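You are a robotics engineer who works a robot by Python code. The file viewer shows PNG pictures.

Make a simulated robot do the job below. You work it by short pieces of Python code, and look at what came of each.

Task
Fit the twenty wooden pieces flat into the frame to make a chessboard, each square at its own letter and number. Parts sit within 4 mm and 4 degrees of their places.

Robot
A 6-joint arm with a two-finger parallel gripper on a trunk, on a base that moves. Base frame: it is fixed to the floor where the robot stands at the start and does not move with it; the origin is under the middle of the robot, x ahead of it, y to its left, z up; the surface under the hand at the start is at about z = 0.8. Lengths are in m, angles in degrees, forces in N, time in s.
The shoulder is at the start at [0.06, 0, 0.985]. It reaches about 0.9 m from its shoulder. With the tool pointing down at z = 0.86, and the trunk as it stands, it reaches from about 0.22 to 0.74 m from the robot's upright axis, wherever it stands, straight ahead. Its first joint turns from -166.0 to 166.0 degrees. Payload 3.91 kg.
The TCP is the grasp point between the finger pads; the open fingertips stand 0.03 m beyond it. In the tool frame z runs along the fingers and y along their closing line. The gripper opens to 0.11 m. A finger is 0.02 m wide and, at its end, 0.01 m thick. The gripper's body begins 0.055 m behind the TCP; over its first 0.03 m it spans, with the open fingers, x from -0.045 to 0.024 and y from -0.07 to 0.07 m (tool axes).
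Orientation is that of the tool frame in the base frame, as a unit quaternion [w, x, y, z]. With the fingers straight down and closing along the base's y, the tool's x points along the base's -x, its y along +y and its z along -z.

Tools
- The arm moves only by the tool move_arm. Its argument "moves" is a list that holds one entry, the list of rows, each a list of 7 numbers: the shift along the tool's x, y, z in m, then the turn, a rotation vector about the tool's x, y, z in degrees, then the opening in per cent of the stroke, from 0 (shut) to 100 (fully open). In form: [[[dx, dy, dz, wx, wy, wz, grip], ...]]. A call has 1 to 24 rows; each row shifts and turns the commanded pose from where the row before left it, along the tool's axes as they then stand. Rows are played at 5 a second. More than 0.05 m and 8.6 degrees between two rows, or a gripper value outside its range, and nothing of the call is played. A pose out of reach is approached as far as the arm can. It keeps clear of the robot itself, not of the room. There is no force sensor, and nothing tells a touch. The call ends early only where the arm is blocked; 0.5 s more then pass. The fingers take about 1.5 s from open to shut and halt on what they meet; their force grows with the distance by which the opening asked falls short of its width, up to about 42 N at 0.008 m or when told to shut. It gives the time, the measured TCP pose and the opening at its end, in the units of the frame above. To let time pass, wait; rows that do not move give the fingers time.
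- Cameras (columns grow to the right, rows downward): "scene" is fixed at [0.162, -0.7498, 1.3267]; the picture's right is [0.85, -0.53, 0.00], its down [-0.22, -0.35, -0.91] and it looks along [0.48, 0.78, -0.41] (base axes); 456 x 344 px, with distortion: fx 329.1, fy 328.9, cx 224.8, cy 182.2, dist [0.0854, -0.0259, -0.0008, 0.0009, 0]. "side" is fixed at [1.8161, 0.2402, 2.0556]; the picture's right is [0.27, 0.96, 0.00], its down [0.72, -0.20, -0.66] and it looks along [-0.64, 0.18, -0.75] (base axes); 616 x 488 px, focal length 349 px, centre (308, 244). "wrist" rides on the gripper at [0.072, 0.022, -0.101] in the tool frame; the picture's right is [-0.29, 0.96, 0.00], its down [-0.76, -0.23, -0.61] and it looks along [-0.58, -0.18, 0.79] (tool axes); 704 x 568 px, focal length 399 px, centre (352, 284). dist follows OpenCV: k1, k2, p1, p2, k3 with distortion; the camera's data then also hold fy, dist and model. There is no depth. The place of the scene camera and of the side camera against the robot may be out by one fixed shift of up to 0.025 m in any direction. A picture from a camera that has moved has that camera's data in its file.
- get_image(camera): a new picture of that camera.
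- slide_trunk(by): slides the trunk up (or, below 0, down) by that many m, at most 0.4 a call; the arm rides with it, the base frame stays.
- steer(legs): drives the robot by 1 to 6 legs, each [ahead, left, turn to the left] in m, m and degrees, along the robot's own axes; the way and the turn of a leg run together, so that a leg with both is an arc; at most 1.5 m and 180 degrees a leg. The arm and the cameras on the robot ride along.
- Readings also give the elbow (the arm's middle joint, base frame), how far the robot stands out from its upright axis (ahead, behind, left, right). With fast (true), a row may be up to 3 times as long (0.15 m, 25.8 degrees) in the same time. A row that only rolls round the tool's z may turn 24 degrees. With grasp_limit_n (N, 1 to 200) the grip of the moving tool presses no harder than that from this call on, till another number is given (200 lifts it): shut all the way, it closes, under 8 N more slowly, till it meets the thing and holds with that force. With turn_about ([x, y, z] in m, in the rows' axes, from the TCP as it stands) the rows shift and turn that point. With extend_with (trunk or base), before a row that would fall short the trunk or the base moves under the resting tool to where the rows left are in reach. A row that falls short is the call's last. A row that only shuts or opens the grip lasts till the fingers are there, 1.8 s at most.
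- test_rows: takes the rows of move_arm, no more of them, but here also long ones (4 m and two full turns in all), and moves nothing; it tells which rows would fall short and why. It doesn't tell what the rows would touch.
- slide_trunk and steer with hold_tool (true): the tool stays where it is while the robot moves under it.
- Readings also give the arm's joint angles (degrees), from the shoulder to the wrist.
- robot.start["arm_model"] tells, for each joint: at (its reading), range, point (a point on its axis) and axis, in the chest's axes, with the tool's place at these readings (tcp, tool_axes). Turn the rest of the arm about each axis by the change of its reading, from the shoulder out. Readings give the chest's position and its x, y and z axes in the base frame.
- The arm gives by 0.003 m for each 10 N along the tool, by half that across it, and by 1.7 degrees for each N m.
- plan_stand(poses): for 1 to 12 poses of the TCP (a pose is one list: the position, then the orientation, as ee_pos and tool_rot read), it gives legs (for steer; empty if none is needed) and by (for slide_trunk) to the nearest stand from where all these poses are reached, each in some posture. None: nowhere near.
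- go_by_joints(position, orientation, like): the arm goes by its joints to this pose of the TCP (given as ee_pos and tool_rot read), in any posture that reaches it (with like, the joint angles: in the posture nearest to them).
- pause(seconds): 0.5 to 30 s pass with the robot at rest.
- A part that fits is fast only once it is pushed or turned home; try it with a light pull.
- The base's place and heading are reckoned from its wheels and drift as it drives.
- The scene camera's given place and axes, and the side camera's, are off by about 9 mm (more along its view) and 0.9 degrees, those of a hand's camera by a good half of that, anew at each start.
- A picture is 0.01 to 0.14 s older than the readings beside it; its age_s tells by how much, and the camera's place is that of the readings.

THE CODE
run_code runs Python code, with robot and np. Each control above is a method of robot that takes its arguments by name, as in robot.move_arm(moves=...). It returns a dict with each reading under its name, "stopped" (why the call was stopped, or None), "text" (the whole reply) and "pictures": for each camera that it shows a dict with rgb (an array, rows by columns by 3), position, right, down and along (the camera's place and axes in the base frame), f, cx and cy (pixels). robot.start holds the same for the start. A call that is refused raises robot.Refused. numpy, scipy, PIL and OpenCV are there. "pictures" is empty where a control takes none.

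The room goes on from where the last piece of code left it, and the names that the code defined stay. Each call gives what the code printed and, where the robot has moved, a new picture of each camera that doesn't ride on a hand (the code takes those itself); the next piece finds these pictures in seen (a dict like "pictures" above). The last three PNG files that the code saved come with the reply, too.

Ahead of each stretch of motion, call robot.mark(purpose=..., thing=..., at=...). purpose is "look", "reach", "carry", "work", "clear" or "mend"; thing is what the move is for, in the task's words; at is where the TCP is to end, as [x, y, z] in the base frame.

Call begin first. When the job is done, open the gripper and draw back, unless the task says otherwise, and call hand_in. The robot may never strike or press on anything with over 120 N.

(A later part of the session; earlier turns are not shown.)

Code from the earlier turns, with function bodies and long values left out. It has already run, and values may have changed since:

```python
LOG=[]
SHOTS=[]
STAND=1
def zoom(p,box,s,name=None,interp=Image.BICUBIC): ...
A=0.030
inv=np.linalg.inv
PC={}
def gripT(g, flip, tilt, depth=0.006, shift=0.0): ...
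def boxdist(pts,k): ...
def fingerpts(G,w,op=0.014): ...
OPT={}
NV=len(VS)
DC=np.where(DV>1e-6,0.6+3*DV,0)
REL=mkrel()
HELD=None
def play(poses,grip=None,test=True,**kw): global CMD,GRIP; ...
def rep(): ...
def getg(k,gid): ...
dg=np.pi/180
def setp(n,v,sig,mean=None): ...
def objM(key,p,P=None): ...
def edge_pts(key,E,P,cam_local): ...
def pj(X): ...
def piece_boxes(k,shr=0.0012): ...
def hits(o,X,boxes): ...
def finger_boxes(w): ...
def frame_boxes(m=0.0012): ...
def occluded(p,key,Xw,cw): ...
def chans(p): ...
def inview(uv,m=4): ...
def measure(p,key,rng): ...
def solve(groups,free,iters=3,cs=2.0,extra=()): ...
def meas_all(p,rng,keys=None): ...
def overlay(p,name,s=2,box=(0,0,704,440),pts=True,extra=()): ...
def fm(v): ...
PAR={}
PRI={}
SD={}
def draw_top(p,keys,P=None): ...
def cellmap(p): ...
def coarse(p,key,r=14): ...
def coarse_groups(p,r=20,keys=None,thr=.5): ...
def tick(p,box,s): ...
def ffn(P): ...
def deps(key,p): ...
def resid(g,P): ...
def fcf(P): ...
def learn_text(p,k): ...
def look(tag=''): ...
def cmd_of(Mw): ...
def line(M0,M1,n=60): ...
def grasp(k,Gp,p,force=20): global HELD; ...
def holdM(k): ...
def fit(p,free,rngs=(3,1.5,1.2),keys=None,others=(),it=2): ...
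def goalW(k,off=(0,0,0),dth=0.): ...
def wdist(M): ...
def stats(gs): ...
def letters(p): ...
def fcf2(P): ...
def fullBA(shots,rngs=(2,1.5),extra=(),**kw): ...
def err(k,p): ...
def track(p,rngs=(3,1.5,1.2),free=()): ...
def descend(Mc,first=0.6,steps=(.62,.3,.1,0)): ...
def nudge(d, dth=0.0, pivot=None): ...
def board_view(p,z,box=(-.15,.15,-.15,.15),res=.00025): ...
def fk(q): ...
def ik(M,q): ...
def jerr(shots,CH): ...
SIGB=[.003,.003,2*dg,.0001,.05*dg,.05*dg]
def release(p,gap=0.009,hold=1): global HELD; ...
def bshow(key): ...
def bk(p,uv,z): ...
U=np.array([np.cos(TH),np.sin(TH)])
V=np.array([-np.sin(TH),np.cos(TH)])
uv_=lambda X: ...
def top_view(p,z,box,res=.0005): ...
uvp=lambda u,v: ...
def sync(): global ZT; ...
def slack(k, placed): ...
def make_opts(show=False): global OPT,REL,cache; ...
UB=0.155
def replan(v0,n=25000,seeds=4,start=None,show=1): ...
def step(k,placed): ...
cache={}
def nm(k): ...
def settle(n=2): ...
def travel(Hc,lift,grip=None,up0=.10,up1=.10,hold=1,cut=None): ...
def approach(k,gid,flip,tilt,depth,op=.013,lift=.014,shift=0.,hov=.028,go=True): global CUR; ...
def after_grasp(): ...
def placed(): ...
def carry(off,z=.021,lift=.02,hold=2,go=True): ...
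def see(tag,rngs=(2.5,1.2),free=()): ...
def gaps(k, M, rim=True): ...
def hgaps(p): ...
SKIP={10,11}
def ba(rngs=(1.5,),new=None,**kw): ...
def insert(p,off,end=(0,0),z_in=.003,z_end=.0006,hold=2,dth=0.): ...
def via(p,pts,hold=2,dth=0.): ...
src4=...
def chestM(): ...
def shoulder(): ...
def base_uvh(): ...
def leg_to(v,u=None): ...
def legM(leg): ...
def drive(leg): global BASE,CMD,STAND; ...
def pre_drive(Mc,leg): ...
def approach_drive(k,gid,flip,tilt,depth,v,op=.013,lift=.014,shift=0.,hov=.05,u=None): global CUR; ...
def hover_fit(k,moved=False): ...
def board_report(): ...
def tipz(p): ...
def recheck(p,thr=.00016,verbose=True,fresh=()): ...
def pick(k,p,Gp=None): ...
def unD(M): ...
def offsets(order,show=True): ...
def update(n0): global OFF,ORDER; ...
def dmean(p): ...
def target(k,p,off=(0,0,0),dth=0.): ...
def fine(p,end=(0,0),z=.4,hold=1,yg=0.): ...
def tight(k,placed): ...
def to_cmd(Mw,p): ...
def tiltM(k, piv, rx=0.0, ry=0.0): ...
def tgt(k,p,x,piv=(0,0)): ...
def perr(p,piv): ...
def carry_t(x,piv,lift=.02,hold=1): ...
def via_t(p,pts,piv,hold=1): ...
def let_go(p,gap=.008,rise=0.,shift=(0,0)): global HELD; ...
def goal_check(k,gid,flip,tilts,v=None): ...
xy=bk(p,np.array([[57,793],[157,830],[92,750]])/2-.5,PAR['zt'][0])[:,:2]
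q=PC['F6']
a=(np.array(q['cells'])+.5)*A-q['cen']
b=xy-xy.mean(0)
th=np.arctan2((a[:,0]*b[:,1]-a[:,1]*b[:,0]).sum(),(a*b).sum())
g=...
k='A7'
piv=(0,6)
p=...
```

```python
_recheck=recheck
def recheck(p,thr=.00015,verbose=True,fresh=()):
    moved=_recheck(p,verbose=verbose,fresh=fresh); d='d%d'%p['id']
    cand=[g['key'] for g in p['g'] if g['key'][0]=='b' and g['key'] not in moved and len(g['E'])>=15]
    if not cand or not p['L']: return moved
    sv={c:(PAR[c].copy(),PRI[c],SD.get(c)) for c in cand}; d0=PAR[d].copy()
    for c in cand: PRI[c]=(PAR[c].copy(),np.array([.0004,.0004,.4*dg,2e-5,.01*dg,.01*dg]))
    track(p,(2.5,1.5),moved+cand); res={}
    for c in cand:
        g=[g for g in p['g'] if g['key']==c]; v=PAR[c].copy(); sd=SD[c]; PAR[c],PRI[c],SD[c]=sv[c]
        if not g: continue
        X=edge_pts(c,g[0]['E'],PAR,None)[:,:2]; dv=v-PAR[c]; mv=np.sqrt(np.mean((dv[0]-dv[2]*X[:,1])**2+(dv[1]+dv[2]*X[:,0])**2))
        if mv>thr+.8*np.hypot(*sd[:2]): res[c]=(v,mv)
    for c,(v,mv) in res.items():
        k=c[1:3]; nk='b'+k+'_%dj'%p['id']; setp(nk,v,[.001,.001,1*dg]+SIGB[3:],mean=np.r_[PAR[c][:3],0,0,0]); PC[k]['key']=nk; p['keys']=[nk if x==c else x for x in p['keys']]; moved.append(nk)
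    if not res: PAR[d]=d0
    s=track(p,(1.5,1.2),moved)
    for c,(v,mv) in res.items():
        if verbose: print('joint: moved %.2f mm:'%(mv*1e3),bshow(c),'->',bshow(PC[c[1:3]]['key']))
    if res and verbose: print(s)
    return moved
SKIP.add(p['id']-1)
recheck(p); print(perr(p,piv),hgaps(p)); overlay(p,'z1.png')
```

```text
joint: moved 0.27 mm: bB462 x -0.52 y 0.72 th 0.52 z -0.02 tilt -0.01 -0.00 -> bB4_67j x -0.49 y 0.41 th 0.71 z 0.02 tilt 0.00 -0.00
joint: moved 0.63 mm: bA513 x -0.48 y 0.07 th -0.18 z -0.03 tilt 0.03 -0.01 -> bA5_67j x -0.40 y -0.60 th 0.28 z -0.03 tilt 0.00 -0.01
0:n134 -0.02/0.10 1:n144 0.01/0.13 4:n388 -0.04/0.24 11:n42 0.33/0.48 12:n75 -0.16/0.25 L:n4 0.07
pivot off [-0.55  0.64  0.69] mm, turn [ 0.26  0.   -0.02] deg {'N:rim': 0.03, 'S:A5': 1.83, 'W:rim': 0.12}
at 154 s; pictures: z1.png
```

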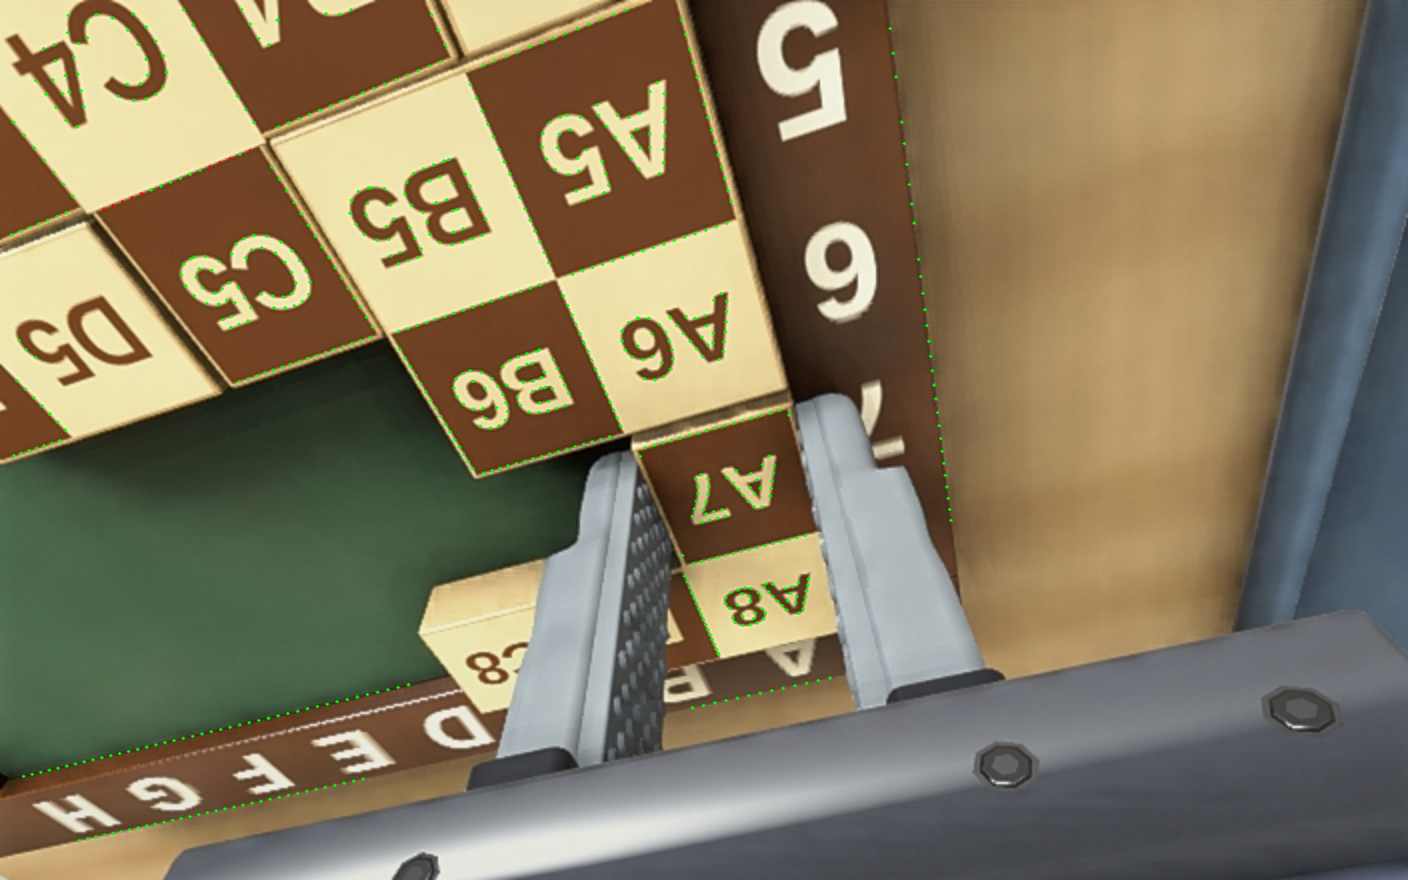

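```python
p=let_go(p); ba(new=SHOTS[67:],quiet=True); print(bshow(PC['A7']['key']))
def tight(k,placed):
    s=slack(k,placed); c=0;n=0
    for a,b in(s[:2],s[2:]):
        if a and b: c+=1.1 if 'r' in(a,b) else 1.5; n+='r' not in(a,b)
    return c+(1.0 if n==2 else 0)
def step(k,placed):
    rel=REL[k]&placed; key=(k,rel)
    if key not in cache:
        best=np.full((NV,NV),1e3); arg=np.zeros((NV,NV),int); tc=tight(k,rel); atrim='r' in slack(k,rel)
        for i,o in enumerate(OPT[k]):
            if not o['g']['block']<=rel: continue
            n=len(o['nbp']&rel); g=o['g']
            C=o['C']+((1.0+0.5*abs(o['tilt'])+2.5*atrim+80*max(0,abs(g['c'][1-g['ax']])-.005)) if n else 0)+tc*(1+abs(o['tilt'])/20)+(0.1*abs(o['tilt']) if o['rim'] else 0)+(1. if g['rail']<.004 else 0); m=C<best; best[m]=C[m]; arg[m]=i
        X=DC[:,:,None]+best[None]; cache[key]=(X.min(1),X.argmin(1),arg)
    return cache[key]
LMAX=.682; make_opts(show=['F6','D7','G8']); ORDER=replan(0.0,n=10000,seeds=8,show=3)
```

```text
0:n134 -0.03/0.15 1:n174 0.01/0.11 4:n403 -0.05/0.25 11:n39 0.32/0.47 12:n69 -0.14/0.21 L:n4 0.07
  d [0.16 0.24 0.08] mm [-0.13  0.02  0.14] deg
bA768 x -0.61 y 0.39 th -0.02 z 0.00 tilt 0.01 -0.00 {'N:rim': 0.27, 'S:A5': 1.59, 'W:rim': 0.05}
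bA768 x -0.61 y 0.38 th -0.03 z 0.00 tilt 0.01 -0.00
D7 NS@4 0 -16 pick 0.16..0.30 place -0.36..-0.26  0.032
D7 NS@4 0 -20 pick 0.12..0.36 place -0.36..-0.26  0.032
D7 NS@4 1 16 pick 0.16..0.30 place -0.36..-0.26  0.032
D7 NS@4 1 20 pick 0.12..0.36 place -0.36..-0.26  0.032
F6 NS@7 0 -20 pick 0.22..0.44 place -0.36..-0.22  0.029
F6 NS@7 1 20 pick 0.22..0.44 place -0.36..-0.22  0.029
G8 EW@7 0 -4 pick 0.10..0.44 place -0.16..-0.16  0.009
G8 EW@7 0 -8 pick 0.12..0.44 place -0.16..-0.12  0.009
G8 EW@7 0 -12 pick 0.12..0.44 place -0.16..-0.10  0.009
G8 EW@7 0 -16 pick 0.14..0.44 place -0.16..-0.06  0.009
G8 EW@7 0 -20 pick 0.16..0.44 place -0.18..-0.04  0.009
G8 EW@7 1 0 pick 0.08..0.44 place -0.36..-0.22  0.009
G8 EW@7 1 4 pick 0.10..0.44 place -0.36..-0.16  0.009
G8 EW@7 1 8 pick 0.12..0.44 place -0.36..-0.12  0.009
G8 EW@7 1 12 pick 0.12..0.44 place -0.36..-0.10  0.009
G8 EW@7 1 16 pick 0.14..0.44 place -0.36..-0.06  0.009
G8 EW@7 1 20 pick 0.16..0.44 place -0.36..-0.04  0.009
G8 EW@7 1 -4 pick 0.08..0.44 place -0.36..-0.28  0.009
G8 EW@8 0 -12 pick 0.10..0.44 place -0.16..-0.16  0.036
G8 EW@8 0 -16 pick 0.12..0.44 place -0.16..-0.12  0.036
G8 EW@8 0 -20 pick 0.12..0.44 place -0.16..-0.08  0.036
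G8 EW@8 1 4 pick 0.08..0.44 place -0.36..-0.28  0.036
G8 EW@8 1 8 pick 0.08..0.44 place -0.36..-0.20  0.036
G8 EW@8 1 12 pick 0.10..0.44 place -0.36..-0.16  0.036
G8 EW@8 1 16 pick 0.12..0.44 place -0.36..-0.12  0.036
G8 EW@8 1 20 pick 0.12..0.44 place -0.36..-0.08  0.036
[47.5, 47.5, 47.5, 47.5, 47.5, 47.5, 47.5, 47.5]
D7 NS@4 60 1 16 0.16 -0.26 64 -99   ['p', None, None, 'r']
F6 NS@7 30 1 20 0.22 -0.22 -35 -112   ['p', None, None, None]
G8 EW@7 30 1 0 0.08 -0.28 116 -9   ['p', 'r', 'p', 'r']
E7 NS@5 60 0 0 -0.28 -0.28 -67 85 DROP  ['p', 'p', 'p', 'p']
H5 EW@5 30 1 0 -0.28 -0.28 -159 -13   ['p', 'r', None, 'p']
G5 EW@4 60 1 0 0.14 -0.04 31 -33   ['p', 'r', None, 'p']
H2 EW@2.5 30 1 0 -0.04 -0.04 -34 -36   [None, 'r', None, 'p']
B7 NS@3 60 0 0 -0.04 -0.04 -70 69 DROP  ['p', 'p', 'p', 'p']
G1 NS@7 60 0 0 -0.04 -0.04 -70 54   ['p', 'r', 'r', 'p']
F3 NS@6 60 1 0 -0.04 -0.04 40 -120 DROP  ['p', 'p', 'p', 'p']

D7 NS@4 60 1 16 0.16 -0.26 64 -99   ['p', None, None, 'r']
F6 NS@7 30 1 20 0.22 -0.22 -35 -112   ['p', None, None, None]
G8 EW@7 30 1 0 0.08 -0.28 116 -9   ['p', 'r', 'p', 'r']
E7 NS@5 60 0 0 -0.28 -0.28 -67 85 DROP  ['p', 'p', 'p', 'p']
H5 EW@5 30 1 0 -0.28 -0.28 -159 -13   ['p', 'r', None, 'p']
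G5 EW@4 60 1 0 0.14 -0.04 31 -33   ['p', 'r', None, 'p']
H2 EW@2.5 30 1 0 -0.04 -0.04 -34 -36   [None, 'r', None, 'p']
B7 NS@3 60 0 0 -0.04 -0.04 -70 69 DROP  ['p', 'p', 'p', 'p']
G1 NS@7 60 0 0 -0.04 -0.04 -70 54   ['p', 'r', 'r', 'p']
F3 NS@6 60 1 0 -0.04 -0.04 40 -120 DROP  ['p', 'p', 'p', 'p']

D7 NS@4 60 1 16 0.16 -0.26 64 -99   ['p', None, None, 'r']
F6 NS@7 30 1 20 0.22 -0.22 -35 -112   ['p', None, None, None]
G8 EW@7 30 1 0 0.08 -0.28 116 -9   ['p', 'r', 'p', 'r']
H5 EW@5 30 1 0 -0.28 -0.28 -159 -13   ['p', 'r', None, 'p']
E7 NS@5 60 0 0 -0.28 -0.28 -67 85 DROP  ['p', 'p', 'p', 'p']
G5 EW@4 60 1 0 0.14 -0.04 31 -33   ['p', 'r', None, 'p']
B7 NS@3 60 0 0 -0.04 -0.04 -70 69 DROP  ['p', 'p', 'p', 'p']
H2 EW@2.5 30 1 0 -0.04 -0.04 -34 -36   [None, 'r', None, 'p']
G1 NS@7 60 0 0 -0.04 -0.04 -70 54   ['p', 'r', 'r', 'p']
F3 NS@6 60 1 0 -0.04 -0.04 40 -120 DROP  ['p', 'p', 'p', 'p']
at 155 s; pictures: scene, side
```

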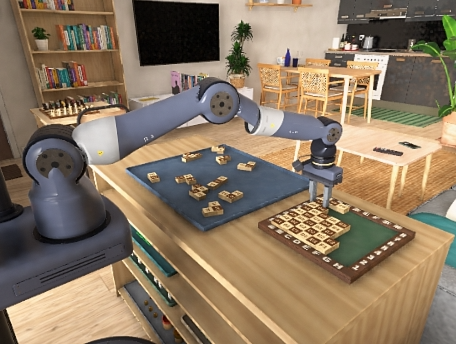

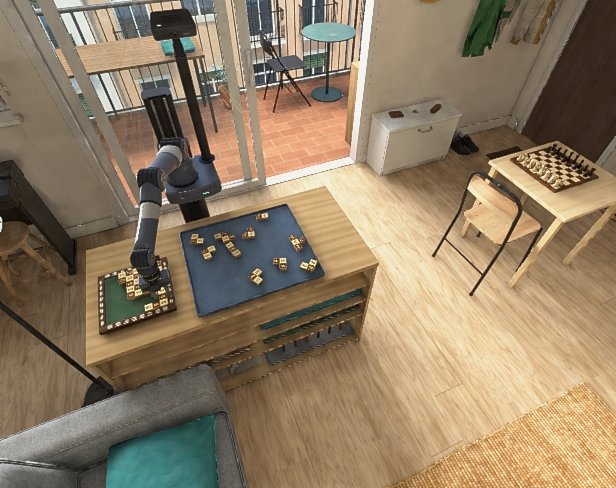

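```python
def best_v(Gw,vfrom,lim=.676):
    w=Gw[:3,3]-Gw[:3,2]*.205; du=w[:2]@U-UB-.06; v=w[:2]@V; r=np.sqrt(max(lim**2-du**2,0))
    return float(np.clip(vfrom,v-r,v+r)),round(float(du),4),round(float(v),3)
k='D7'; Gp=gripT(getg(k,'NS@4'),1,17,.007)
print(best_v(objM('tD7',None)@Gp,0),best_v(goalW(k)@Gp,0))
v=best_v(objM('tD7',None)@Gp,0)[0]
p=approach_drive('D7','NS@4',1,17,0.007,v,lift=.014,hov=.04)
overlay(p,'z1.png')
```

```text
(0.19926623945455274, 0.6754, 0.227) (-0.284589084493956, 0.6703, -0.372)
finger room: rail 0.0312 pieces [(0.092, 'G5'), (0.1109, 'H5')]
pick wrist 0.676 leg [0.0026017320134597882, 0.20442465898208803, 0.0]
rows 12 max wrist 0.675 lowest tip 0.856 j7 61
drove [0.0026 0.2044 0.    ] odometry [  0.6  202.22   0.  ] mm [0.   0.   0.03] deg stopped None t 159.8
t 159.8 ee [0.894, 0.2781, 0.8882] ee-cmd mm [-0.5 -1.4  0.8] rot [-0.03  0.34 -0.1 ] grip 0.0735 j [-1.7, 78.5, 0.0, 22.2, -15.7, 71.7, 65.3] chest [0.1311, 0.2187, 1.0737]
0:n32 -0.15/0.25 1:n16 -0.05/0.07 2:n45 -0.10/0.45 3:n20 0.04/0.17 13:n25 0.06/0.08
0:n32 -0.14/0.23 1:n16 -0.08/0.12 2:n45 -0.13/0.37 3:n21 0.02/0.18 13:n25 0.08/0.12
text 159 d [0.12 0.   0.35] mm [-0.01  0.01  0.  ] deg piece moved [-2.31  1.09  0.44]
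stand [-1.78 -3.82 -0.07] mm [-0.    0.02  0.36] deg base u,v,h [0.1532 0.1984 0.0078]
at 160 s; pictures: scene, side, z1.png
```

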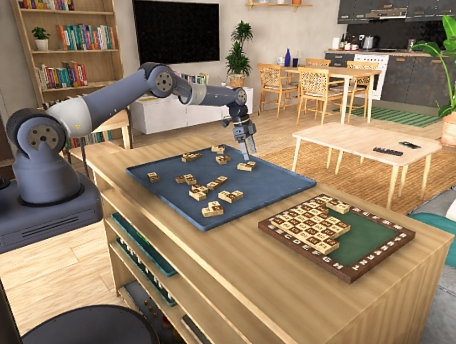

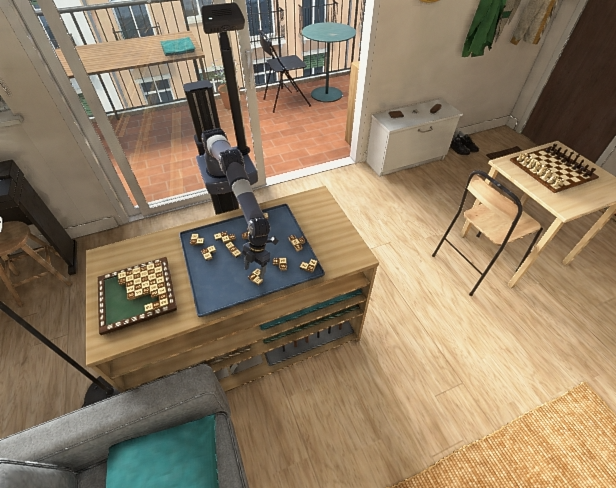

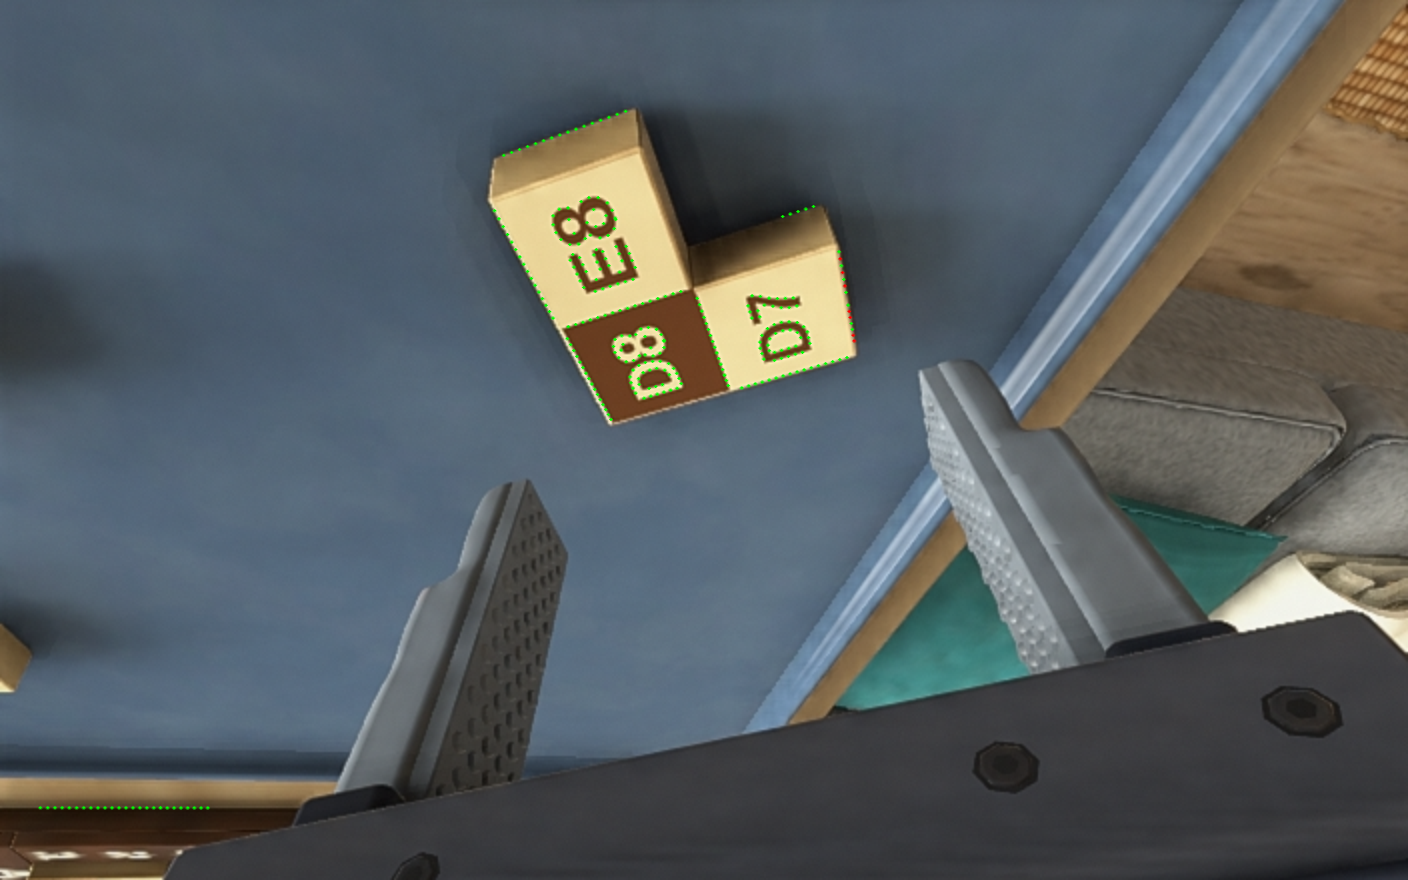

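```python
src4=src4.replace("print(fit(p,[d,'t'+k]+st_,(1.5,1.2)))","ow=[] if moved else ['t'+k]; print(fit(p,[d]+ow+st_,(1.5,1.2)))").replace("fit(p,[d,'t'+k]+st_,(1.2,))","fit(p,[d]+ow+st_,(1.2,))"); exec(src4)
PAR['tD7']-=np.array([-2.31e-3,1.09e-3,.44*dg]); st_='st%d'%STAND
solve([g for g in p['g'] if g['key']=='tD7'],[st_,'d%d'%p['id']],5); print(fit(p,[st_,'d%d'%p['id']],(1.5,1.2))); print(fm(PAR[st_]),np.round(base_uvh(),4),fm(PAR['d%d'%p['id']]))
def carry_drive(v,x,piv,lift=.02,zhigh=45,u=None):
    k=HELD; leg=leg_to(v,u); xh=list(x); xh[2]=zhigh
    Hc=pre_drive(tgt(k,None,xh,piv),leg); print('place wrist %.3f'%wdist(pre_drive(tgt(k,None,x,piv),leg)))
    poses,gs=travel(Hc,lift,None,up0=.05,up1=.02,hold=0)
    robot.mark(purpose='carry',thing=nm(k),at=cmd_of(goalW(k)@inv(holdM(k)))[:3,3].tolist())
    play(poses,gs); drive(leg); rep(); return locate()
def locate():
    p=look('located'); p['near']=True; d='d%d'%p['id']; st_='st%d'%STAND; ks=[x for x in p['keys'] if x[0] in 'bt']
    for r in (36,10):
        ex=coarse_groups(p,r,ks,thr=.45); solve([],[d,st_],5,extra=ex); print('coarse',len(ex),np.round([np.abs(g['fn'](PAR)).max() for g in ex],1))
    print(track(p,(4,2.5,1.5,1.2),[st_])); print('stand',fm(PAR[st_]),'base u,v,h',np.round(base_uvh(),4),'d',fm(PAR[d]))
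    if HELD: print('  ERR',fm(err(HELD,p)),'hold',fm(PAR[PC[HELD]['key']]))
    return p
p=pick(k,p); piv=(3,6)
```

```text
0:n32 -0.14/0.24 1:n16 -0.06/0.09 2:n46 -0.11/0.37 3:n21 0.01/0.19 4:n159 0.01/0.03 13:n24 0.04/0.06
[ 0.1  -0.26 -0.07] mm [-0.    0.02  0.  ] deg [0.1555 0.2017 0.0016] [0.14 0.05 0.35] mm [-0.   -0.01  0.06] deg
correction in tool axes [13.16  0.94 37.74] mm [-0.04 -0.02 -0.31] deg
0:n32 -0.12/0.19 1:n11 -0.14/0.20 2:n32 -0.13/0.19 4:n159 -0.01/0.12
grip 0.0585 hold [-0.18 -0.35  0.27] mm [-0.25 -0.12  0.04] deg d [0. 0. 0.] mm [0. 0. 0.] deg
at 163 s; pictures: scene, side
```

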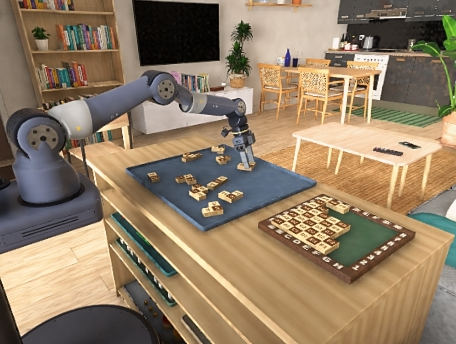

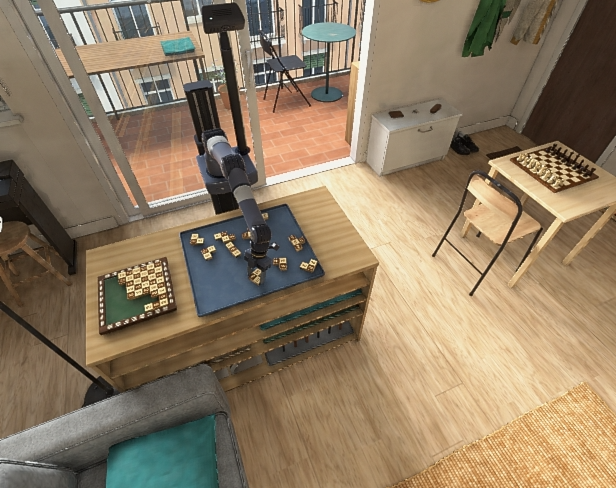

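```python
p=carry_drive(-0.295,(1.8,-1.8,20),piv,zhigh=34)
overlay(p,'z1.png')
```

```text
place wrist 0.672
rows 22 max wrist 0.676 lowest tip 0.851 j7 -96
drove [-0.0013 -0.4967  0.    ] odometry [   1.08 -494.27    0.  ] mm [0.   0.   0.24] deg stopped None t 170.1
t 170.1 ee [0.9145, -0.206, 0.8875] ee-cmd mm [-1.4 -2.8  0.8] rot [ 0.12  0.25 -0.16] grip 0.0585 j [7.1, 77.9, 0.0, 23.7, 17.3, 80.9, -99.9] chest [0.1904, -0.272, 1.0747]
coarse 6 [0.1 1.4 0.7 2.6 0.2 0.4]
coarse 6 [0.7 1.4 0.5 2.6 1.5 0.4]
0:n162 -0.05/0.17 1:n169 -0.02/0.16 4:n610 -0.02/0.20 11:n16 0.39/0.57 12:n75 -0.01/0.14 L:n2 0.86
stand [ 1.31 -3.09 -0.03] mm [ 0.01  0.03 -0.1 ] deg base u,v,h [ 0.158  -0.2954  0.0041] d [ 0.07 -0.    0.18] mm [-0.27 -0.11  0.08] deg
  ERR [ 0.5   1.38 33.62] mm [-0.29  0.08  0.13] deg hold [-0.09 -0.34  0.24] mm [-0.24 -0.16  0.01] deg
at 170 s; pictures: scene, side, z1.png
```

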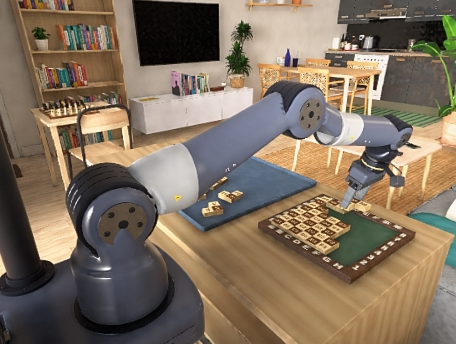

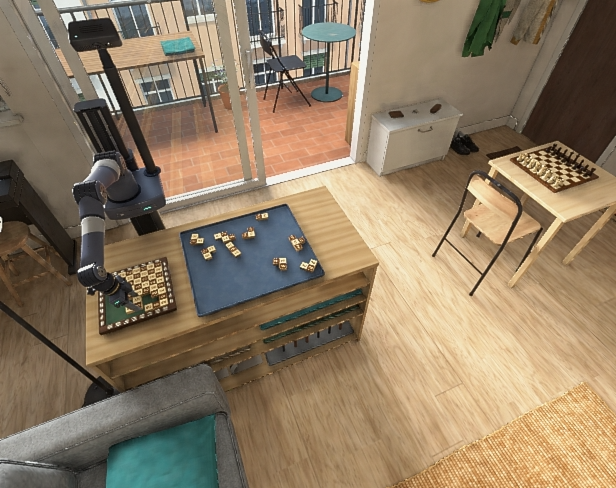

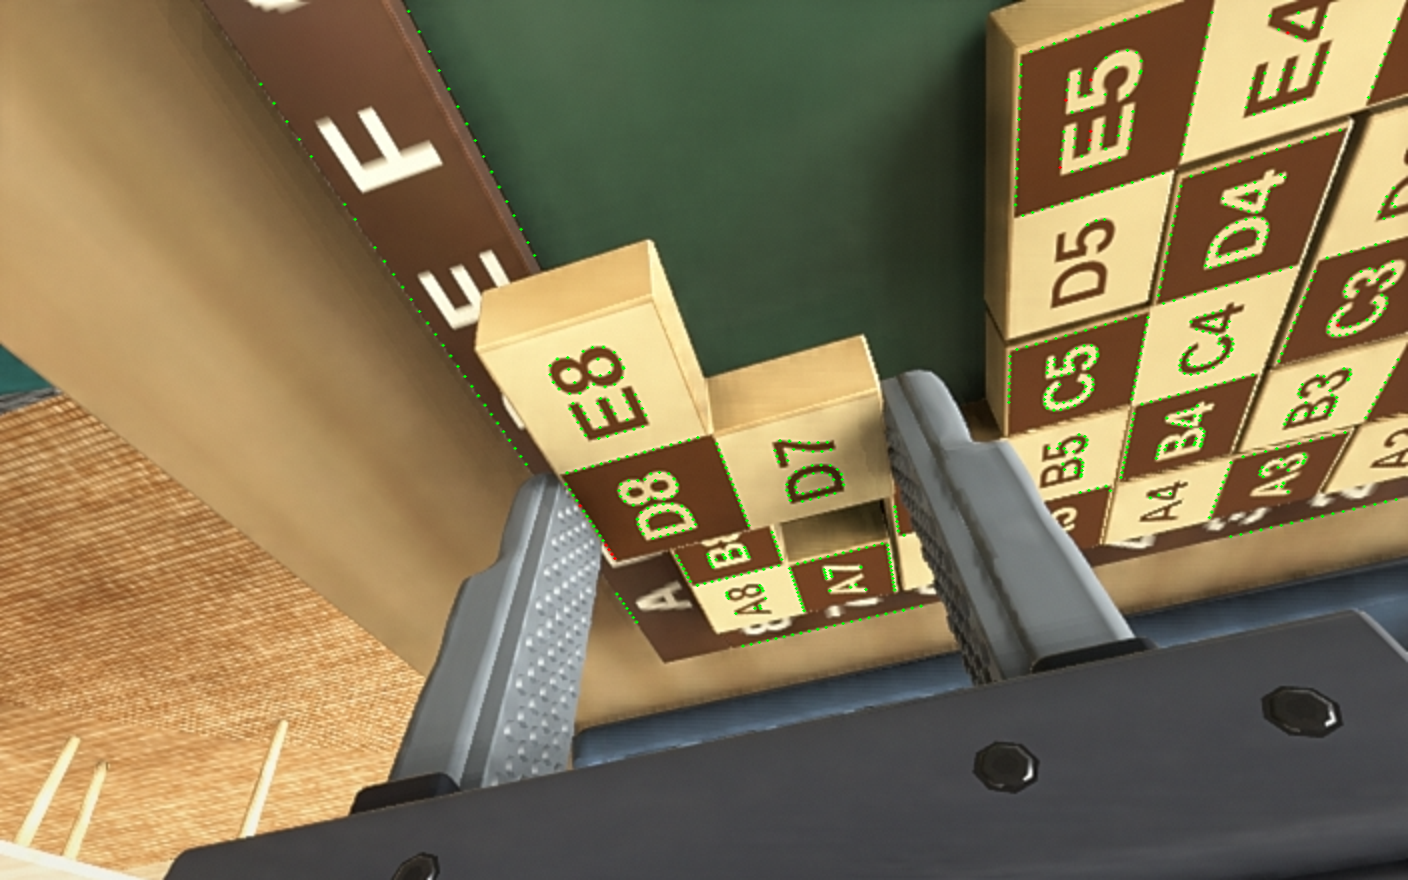

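```python
p=via_t(p,[(1.6,-1.2,28),(1.8,-1.8,20),(1.6,-1.6,12),(1.2,-1.3,5),(.6,-.4,2.2),(.1,.55,1.0)],piv)
overlay(p,'z1.png')
```

```text
0:n153 -0.06/0.19 1:n171 0.00/0.18 4:n469 -0.02/0.22 11:n13 0.37/0.55 12:n39 0.11/0.31 L:n1 0.32
  ERR [-0.96  0.11  1.35] mm [-0.35 -0.04  0.14] deg | d [-1.06  0.31  0.01] mm [-0.53 -0.02  0.06] deg | hold [-0.14 -0.34  0.18] mm [-0.29 -0.14  0.06] deg
pivot off [-0.86 -0.05  1.55] mm, turn [-0.35 -0.04  0.13] deg {'N:rim': 0.58, 'W:A7': 0.19} tip -5.87
at 172 s; pictures: scene, side, z1.png
```

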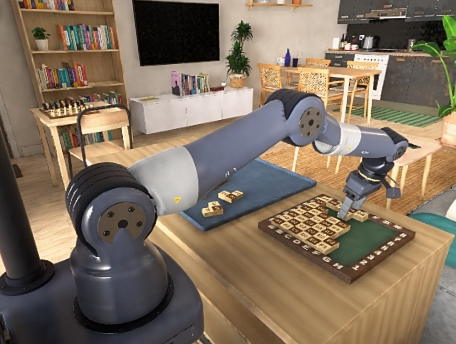

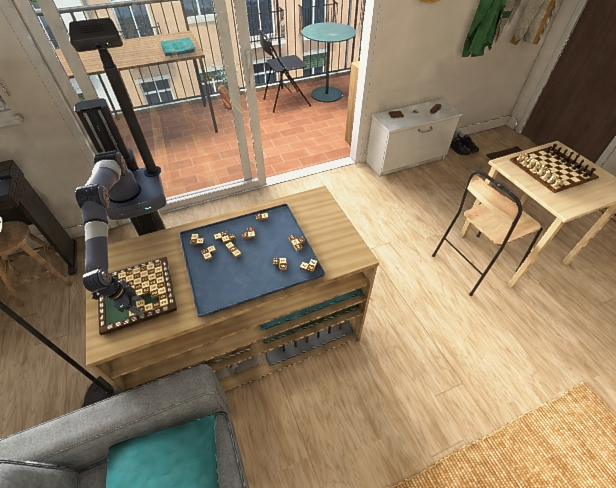

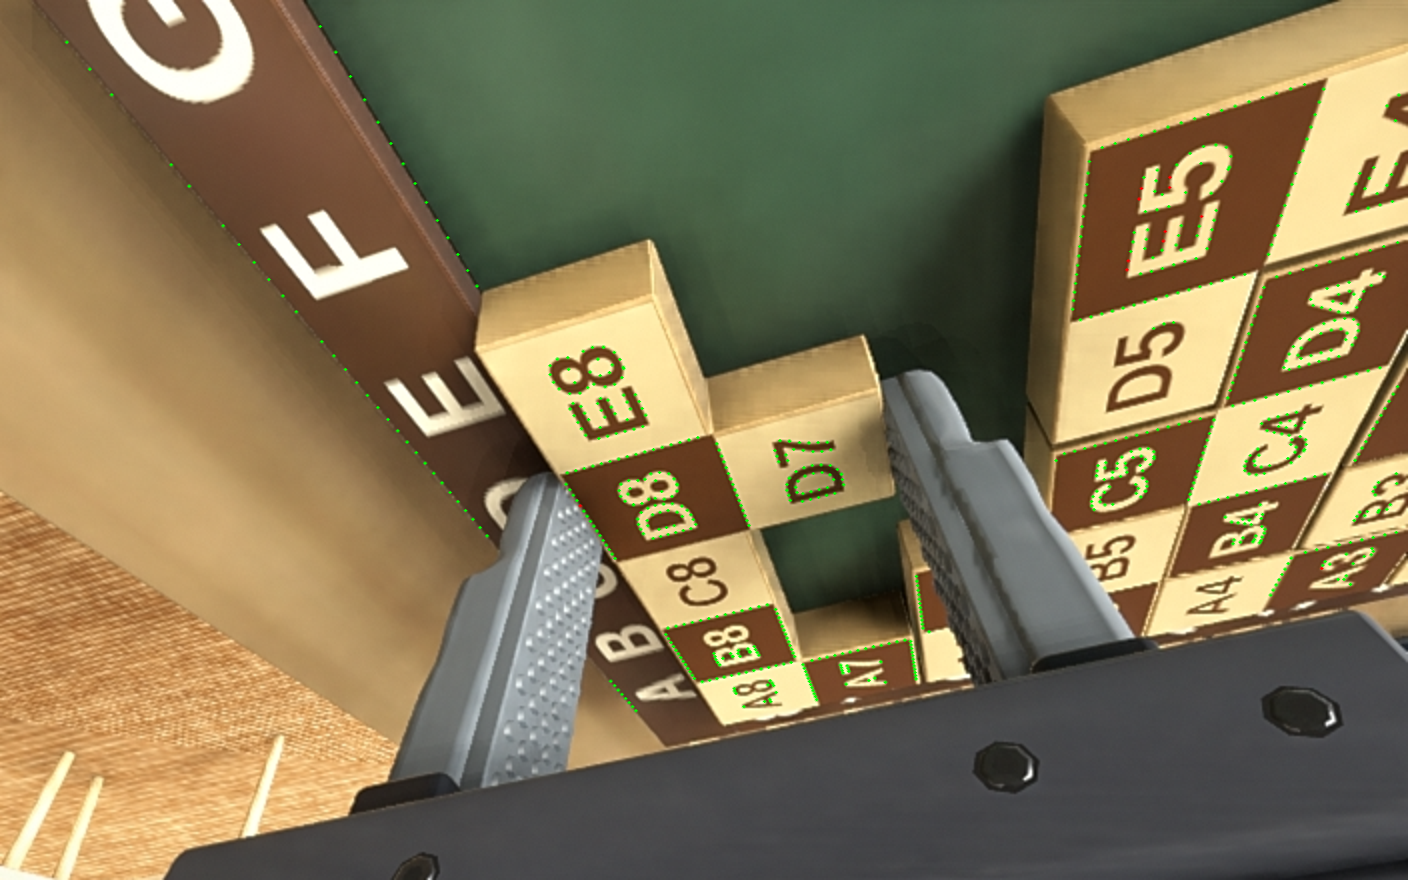

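```python
p=fine(p,(.15,.65),z=.7,hold=1)
```

```text
nudge [ 0.61  0.39 -0.44]
0:n152 -0.08/0.18 1:n167 -0.00/0.18 4:n466 -0.03/0.20 11:n13 0.36/0.53 12:n41 0.11/0.31 L:n1 0.31
  ERR [-0.98  0.43  0.67] mm [-0.42  0.01  0.13] deg | d [-1.57  0.36  0.38] mm [-0.57 -0.04  0.1 ] deg | hold [-0.17 -0.34  0.15] mm [-0.3  -0.11  0.08] deg
   {'N:rim': 0.27, 'W:A7': 0.15}
at 172 s; pictures: scene, side
```

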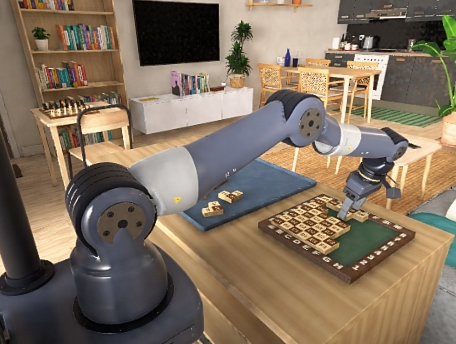

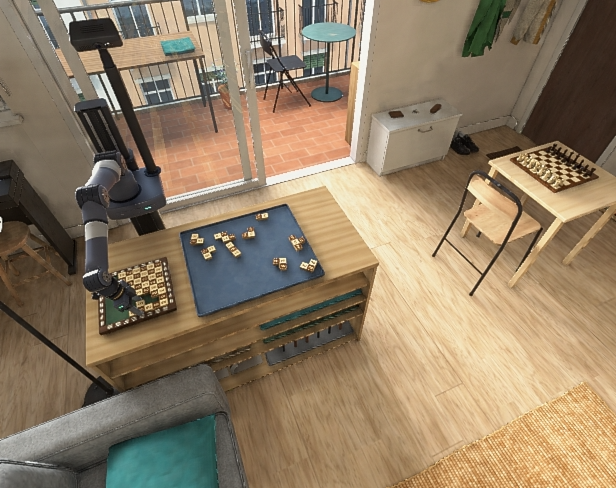

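```python
Mc=nudge([.0008,0.0001,.0002]); play([Mc]*2); p=see('fine D7'); print(hgaps(p),tipz(p))
```

```text
0:n152 -0.07/0.16 1:n169 -0.02/0.18 4:n465 -0.03/0.22 11:n13 0.33/0.49 12:n39 0.09/0.30 L:n1 0.33
  ERR [-0.88  0.42  0.67] mm [-0.37  0.07  0.14] deg | d [-2.16  0.48  0.81] mm [-0.56 -0.12  0.07] deg | hold [-0.14 -0.35  0.19] mm [-0.28 -0.13  0.06] deg
{'N:rim': 0.27, 'W:A7': 0.24} -6.57
at 173 s; pictures: scene, side
```

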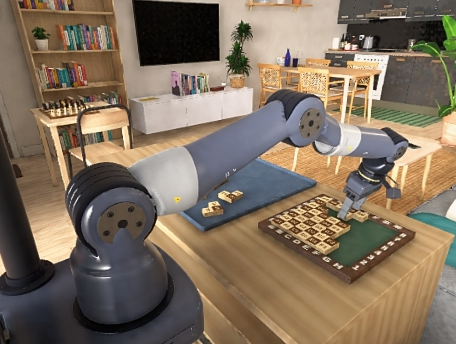

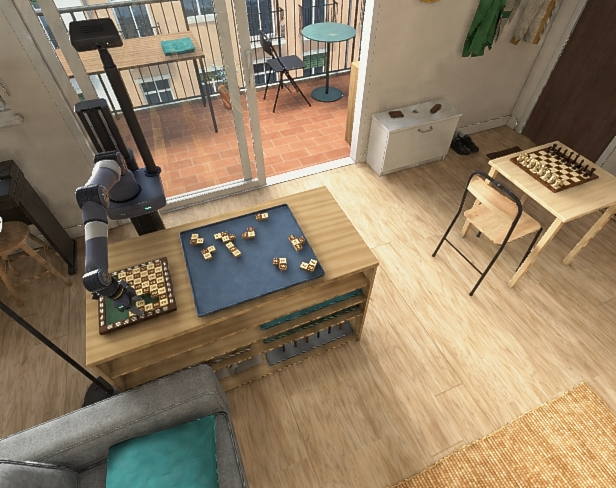

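```python
for L in LOG[-3:]: print(((np.array(L[1])-L[0][:3,3])*1e3).round(1),L[5])
zoom(p,(200,130,400,330),6,'z1.png')
Mc=nudge([0,-.0005,.0006]); play([Mc]*2); rep(); p=see('fine D7'); print(hgaps(p),tipz(p))
```

```text
[-0.5 -1.7  0. ] [7.1, 80.4, 0.0, 24.1, 17.3, 78.1, -100.7]
[-2.  -0.9 -0.7] [7.1, 80.7, 0.0, 23.7, 17.3, 78.3, -100.7]
[-2.2 -0.2 -0.9] [7.2, 80.7, 0.0, 23.7, 17.4, 78.3, -100.8]
t 173.0 ee [0.9134, -0.2046, 0.8529] ee-cmd mm [-1.7 -0.4 -1.5] rot [-0.1   0.53 -0.02] grip 0.0585 j [7.2, 80.7, 0.0, 23.7, 17.4, 78.3, -100.8] chest [0.1902, -0.2699, 1.0736]
0:n152 -0.09/0.18 1:n168 0.00/0.18 4:n461 -0.03/0.21 11:n13 0.35/0.51 12:n36 0.05/0.29 L:n1 0.36
  ERR [-0.66  0.41  0.68] mm [-0.39  0.09  0.13] deg | d [-1.76 -0.01  1.3 ] mm [-0.56 -0.14  0.08] deg | hold [-0.15 -0.34  0.18] mm [-0.29 -0.13  0.06] deg
{'N:rim': 0.29, 'W:A7': 0.45} -6.56
at 173 s; pictures: scene, side, z1.png
```

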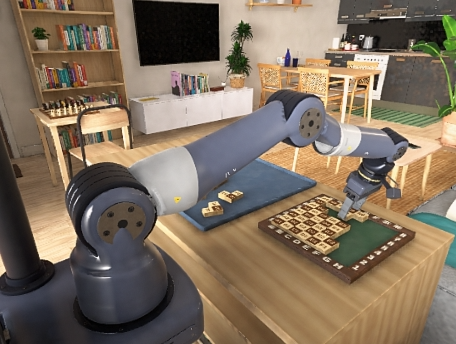

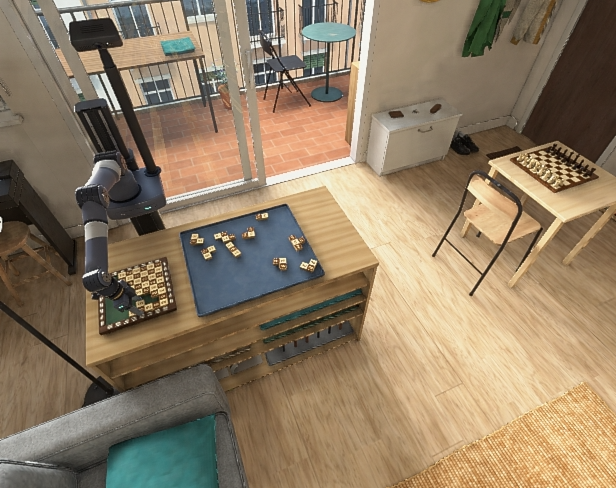

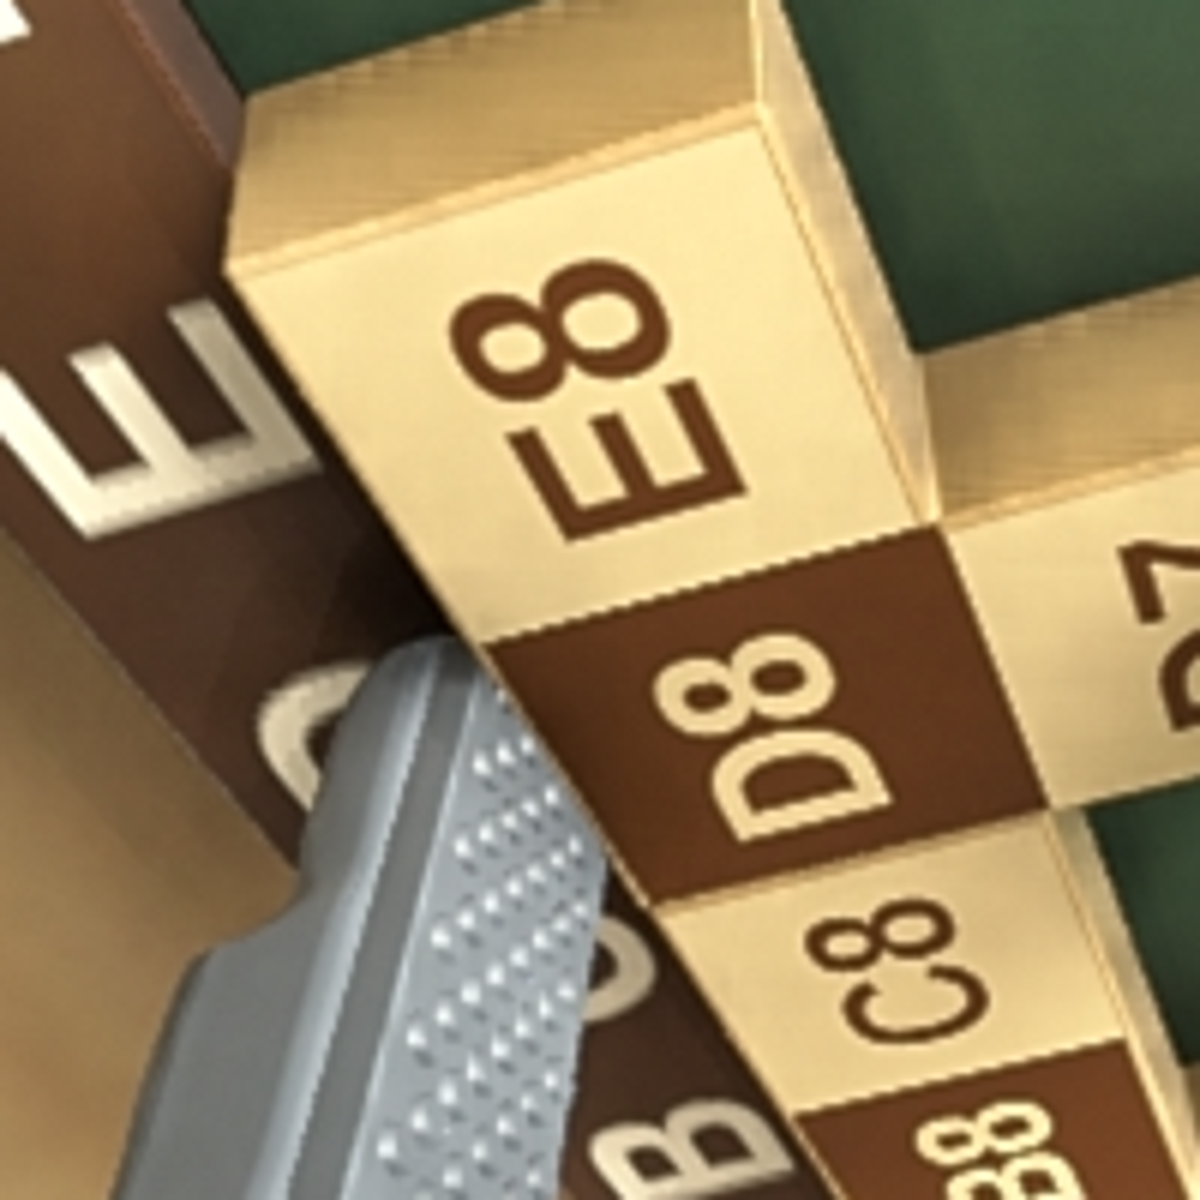

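```python
M1=nudge([.0006,-.0003,.0005]); M2=nudge([.0007,0.0,0.0]); play([M1,M2,M2]); rep(); p=see('fine D7'); print(hgaps(p),tipz(p))
```

```text
t 173.7 ee [0.9147, -0.2062, 0.8547] ee-cmd mm [-0.5 -1.3  0.3] rot [ 0.06  0.54 -0.02] grip 0.0585 j [7.3, 80.4, 0.0, 24.1, 17.4, 78.1, -101.0] chest [0.1903, -0.27, 1.0736]
0:n152 -0.09/0.17 1:n171 0.00/0.19 4:n469 -0.03/0.22 11:n14 0.37/0.55 12:n37 0.09/0.32 L:n1 0.28
  ERR [0.93 0.21 1.8 ] mm [-0.3   0.05  0.16] deg | d [-1.26  0.23 -0.03] mm [-0.47 -0.1   0.03] deg | hold [-0.15 -0.33  0.17] mm [-0.3  -0.12  0.07] deg
{'N:rim': 0.44, 'W:A7': 2.04} -5.37
at 174 s; pictures: scene, side
```

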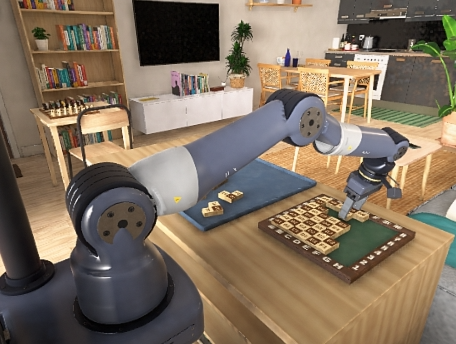

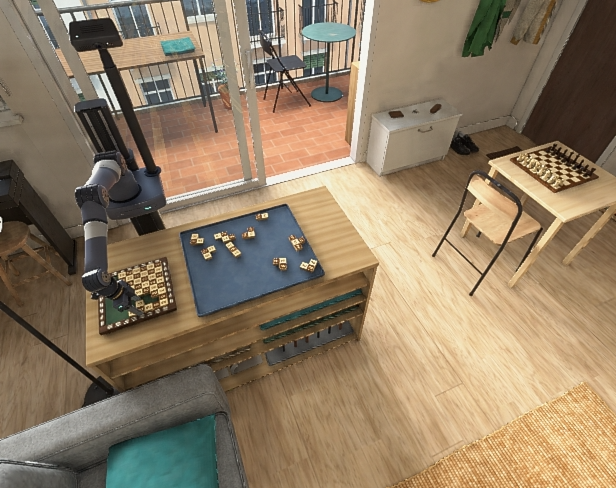

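```python
p=let_go(p,rise=-.001,shift=(0,.1)); ba(new=SHOTS[69:],quiet=True); board_report(); sync()
for sh in(-.004,-.002,0,.002,.004):
    g=getg('B7','NS@3'); Gw=objM('tB7',None)@gripT(g,0,0,.0055,sh)
    print(sh,[round(float(boxdist(fingerpts(Gw,g['w'],op),'H5')),4) for op in(.008,.011)])
goal_check('B7','NS@3',0,(0,)); goal_check('B7','NS@3',1,(0,))
```

```text
0:n138 -0.10/0.17 1:n168 -0.00/0.18 4:n428 -0.04/0.23 11:n14 0.32/0.47 12:n38 0.12/0.29 L:n1 0.32
  d [-0.96  0.01  0.51] mm [-0.57 -0.09  0.06] deg
bD777 x -0.18 y 0.32 th 0.21 z 0.03 tilt 0.01 0.01 {'N:rim': 0.23, 'W:A7': 0.92}
bA125 x -0.47 y -0.56 th -0.12 z -0.04 tilt 0.01 -0.01 {'E:B2': 0.59, 'E:C1': 0.49, 'N:A3': 1.01, 'N:B2': 0.36, 'S:rim': 0.03, 'W:rim': 0.13}
bC119 x -0.53 y -0.37 th -0.35 z 0.02 tilt -0.03 0.04 {'E:F1': -0.03, 'N:B2': -0.12, 'N:C3': 0.01, 'N:F1': 0.52, 'S:rim': 0.01, 'W:A1': 0.49}
bA356 x -0.53 y -0.12 th -0.10 z -0.03 tilt 0.01 0.01 {'E:B2': 0.75, 'E:B4': 0.52, 'N:A5': -0.09, 'S:A1': 1.01, 'W:rim': 0.07}
bB2_61 x -0.41 y -0.82 th -0.05 z -0.07 tilt -0.01 -0.00 {'E:C3': 0.4, 'N:B4': 1.23, 'N:C3': 0.58, 'S:A1': 0.36, 'S:C1': -0.12, 'W:A1': 0.59, 'W:A3': 0.75}
bC3_61 x -0.51 y -0.90 th -0.22 z -0.08 tilt 0.01 -0.01 {'E:D5': 1.47, 'E:F1': 0.15, 'N:B4': 1.57, 'S:B2': 0.58, 'S:C1': 0.01, 'W:B2': 0.4}
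bB4_67j x -0.46 y 0.39 th 0.75 z -0.03 tilt 0.05 0.03 {'E:D5': 1.25, 'N:A5': -0.09, 'N:D5': 0.29, 'S:B2': 1.23, 'S:C3': 1.58, 'W:A3': 0.52, 'W:A5': 0.05}
bD777 x -0.24 y 0.31 th 0.24 z 0.05 tilt 0.01 0.01 {'N:rim': 0.2, 'W:A7': 0.89}
bA768 x -0.65 y 0.36 th -0.03 z 0.05 tilt 0.03 0.01 {'E:D7': 0.89, 'N:rim': 0.27, 'S:A5': 1.61, 'W:rim': -0.01}
bA5_67j x -0.41 y -0.64 th 0.29 z -0.00 tilt 0.02 -0.01 {'E:B4': 0.06, 'N:A7': 1.61, 'S:A3': -0.09, 'S:B4': -0.09, 'W:rim': 0.1}
bF143 x -1.06 y -0.68 th -0.21 z 0.07 tilt -0.00 0.01 {'N:D5': 1.82, 'S:C1': 0.52, 'S:rim': -0.11, 'W:C1': -0.03, 'W:C3': 0.15}
bD550 x 0.45 y 0.68 th 0.03 z 0.02 tilt -0.02 -0.02 {'S:B4': 0.27, 'S:F1': 1.83, 'W:B4': 1.24, 'W:C3': 1.47}
-0.004 [0.0016, 0.0002]
-0.002 [0.0022, 0.0007]
0 [0.0028, 0.0013]
0.002 [0.0034, 0.0019]
0.004 [0.0039, 0.0025]
B7 NS@3 0 0 pick 0.576 j7 -45 place 0.637 j7 91
B7 NS@3 1 0 pick 0.576 j7 134 place 0.637 j7 -88
at 175 s; pictures: scene, side
```

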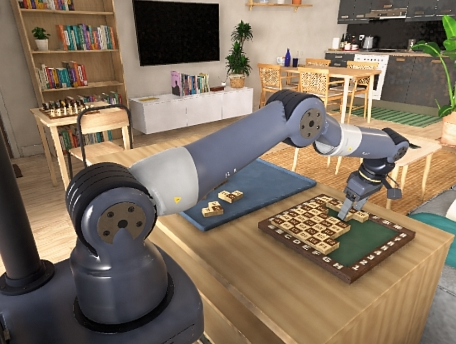

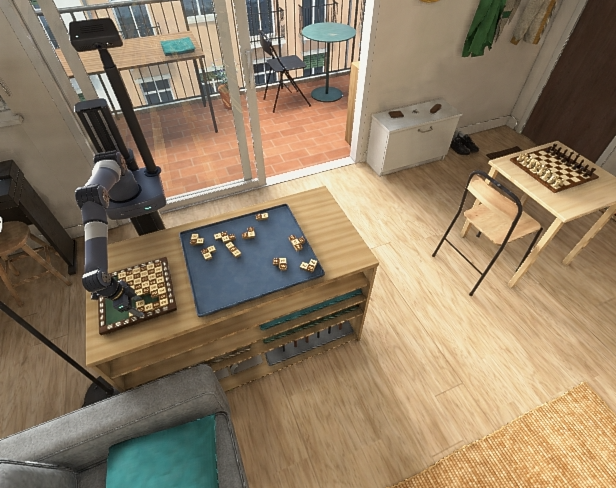

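```python
p=approach('B7','NS@3',0,0,0.0055,op=.008,shift=.002,lift=.014)
print(fm(PAR['st%d'%STAND])); overlay(p,'z1.png')
```

```text
finger room: rail 0.0615 pieces [(0.0034, 'H5'), (0.0486, 'E7')]
place wrist 0.638 pick wrist 0.575
rows 17 max wrist 0.671 lowest tip 0.845 j7 -46
t 179.0 ee [0.6153, 0.1779, 0.8765] ee-cmd mm [ 0.2 -1.   1.4] rot [ 0.    0.25 -0.04] grip 0.0676 j [-43.1, 60.1, 0.0, 61.1, 0.3, 58.8, -46.6] chest [0.1887, -0.2688, 1.0738]
0:n85 -0.07/0.17 1:n82 0.05/0.13 2:n109 0.22/0.48 3:n104 -0.09/0.19
0:n85 -0.07/0.20 1:n82 0.03/0.21 2:n109 0.22/0.47 3:n104 -0.10/0.21
text 196 d [ 0.35  0.04 -1.22] mm [-0.13 -0.16 -0.07] deg piece moved [ 0.01 -0.05 -0.11]
[ 0.88 -2.78  0.35] mm [ 0.01  0.09 -0.03] deg
at 179 s; pictures: scene, side, z1.png
```

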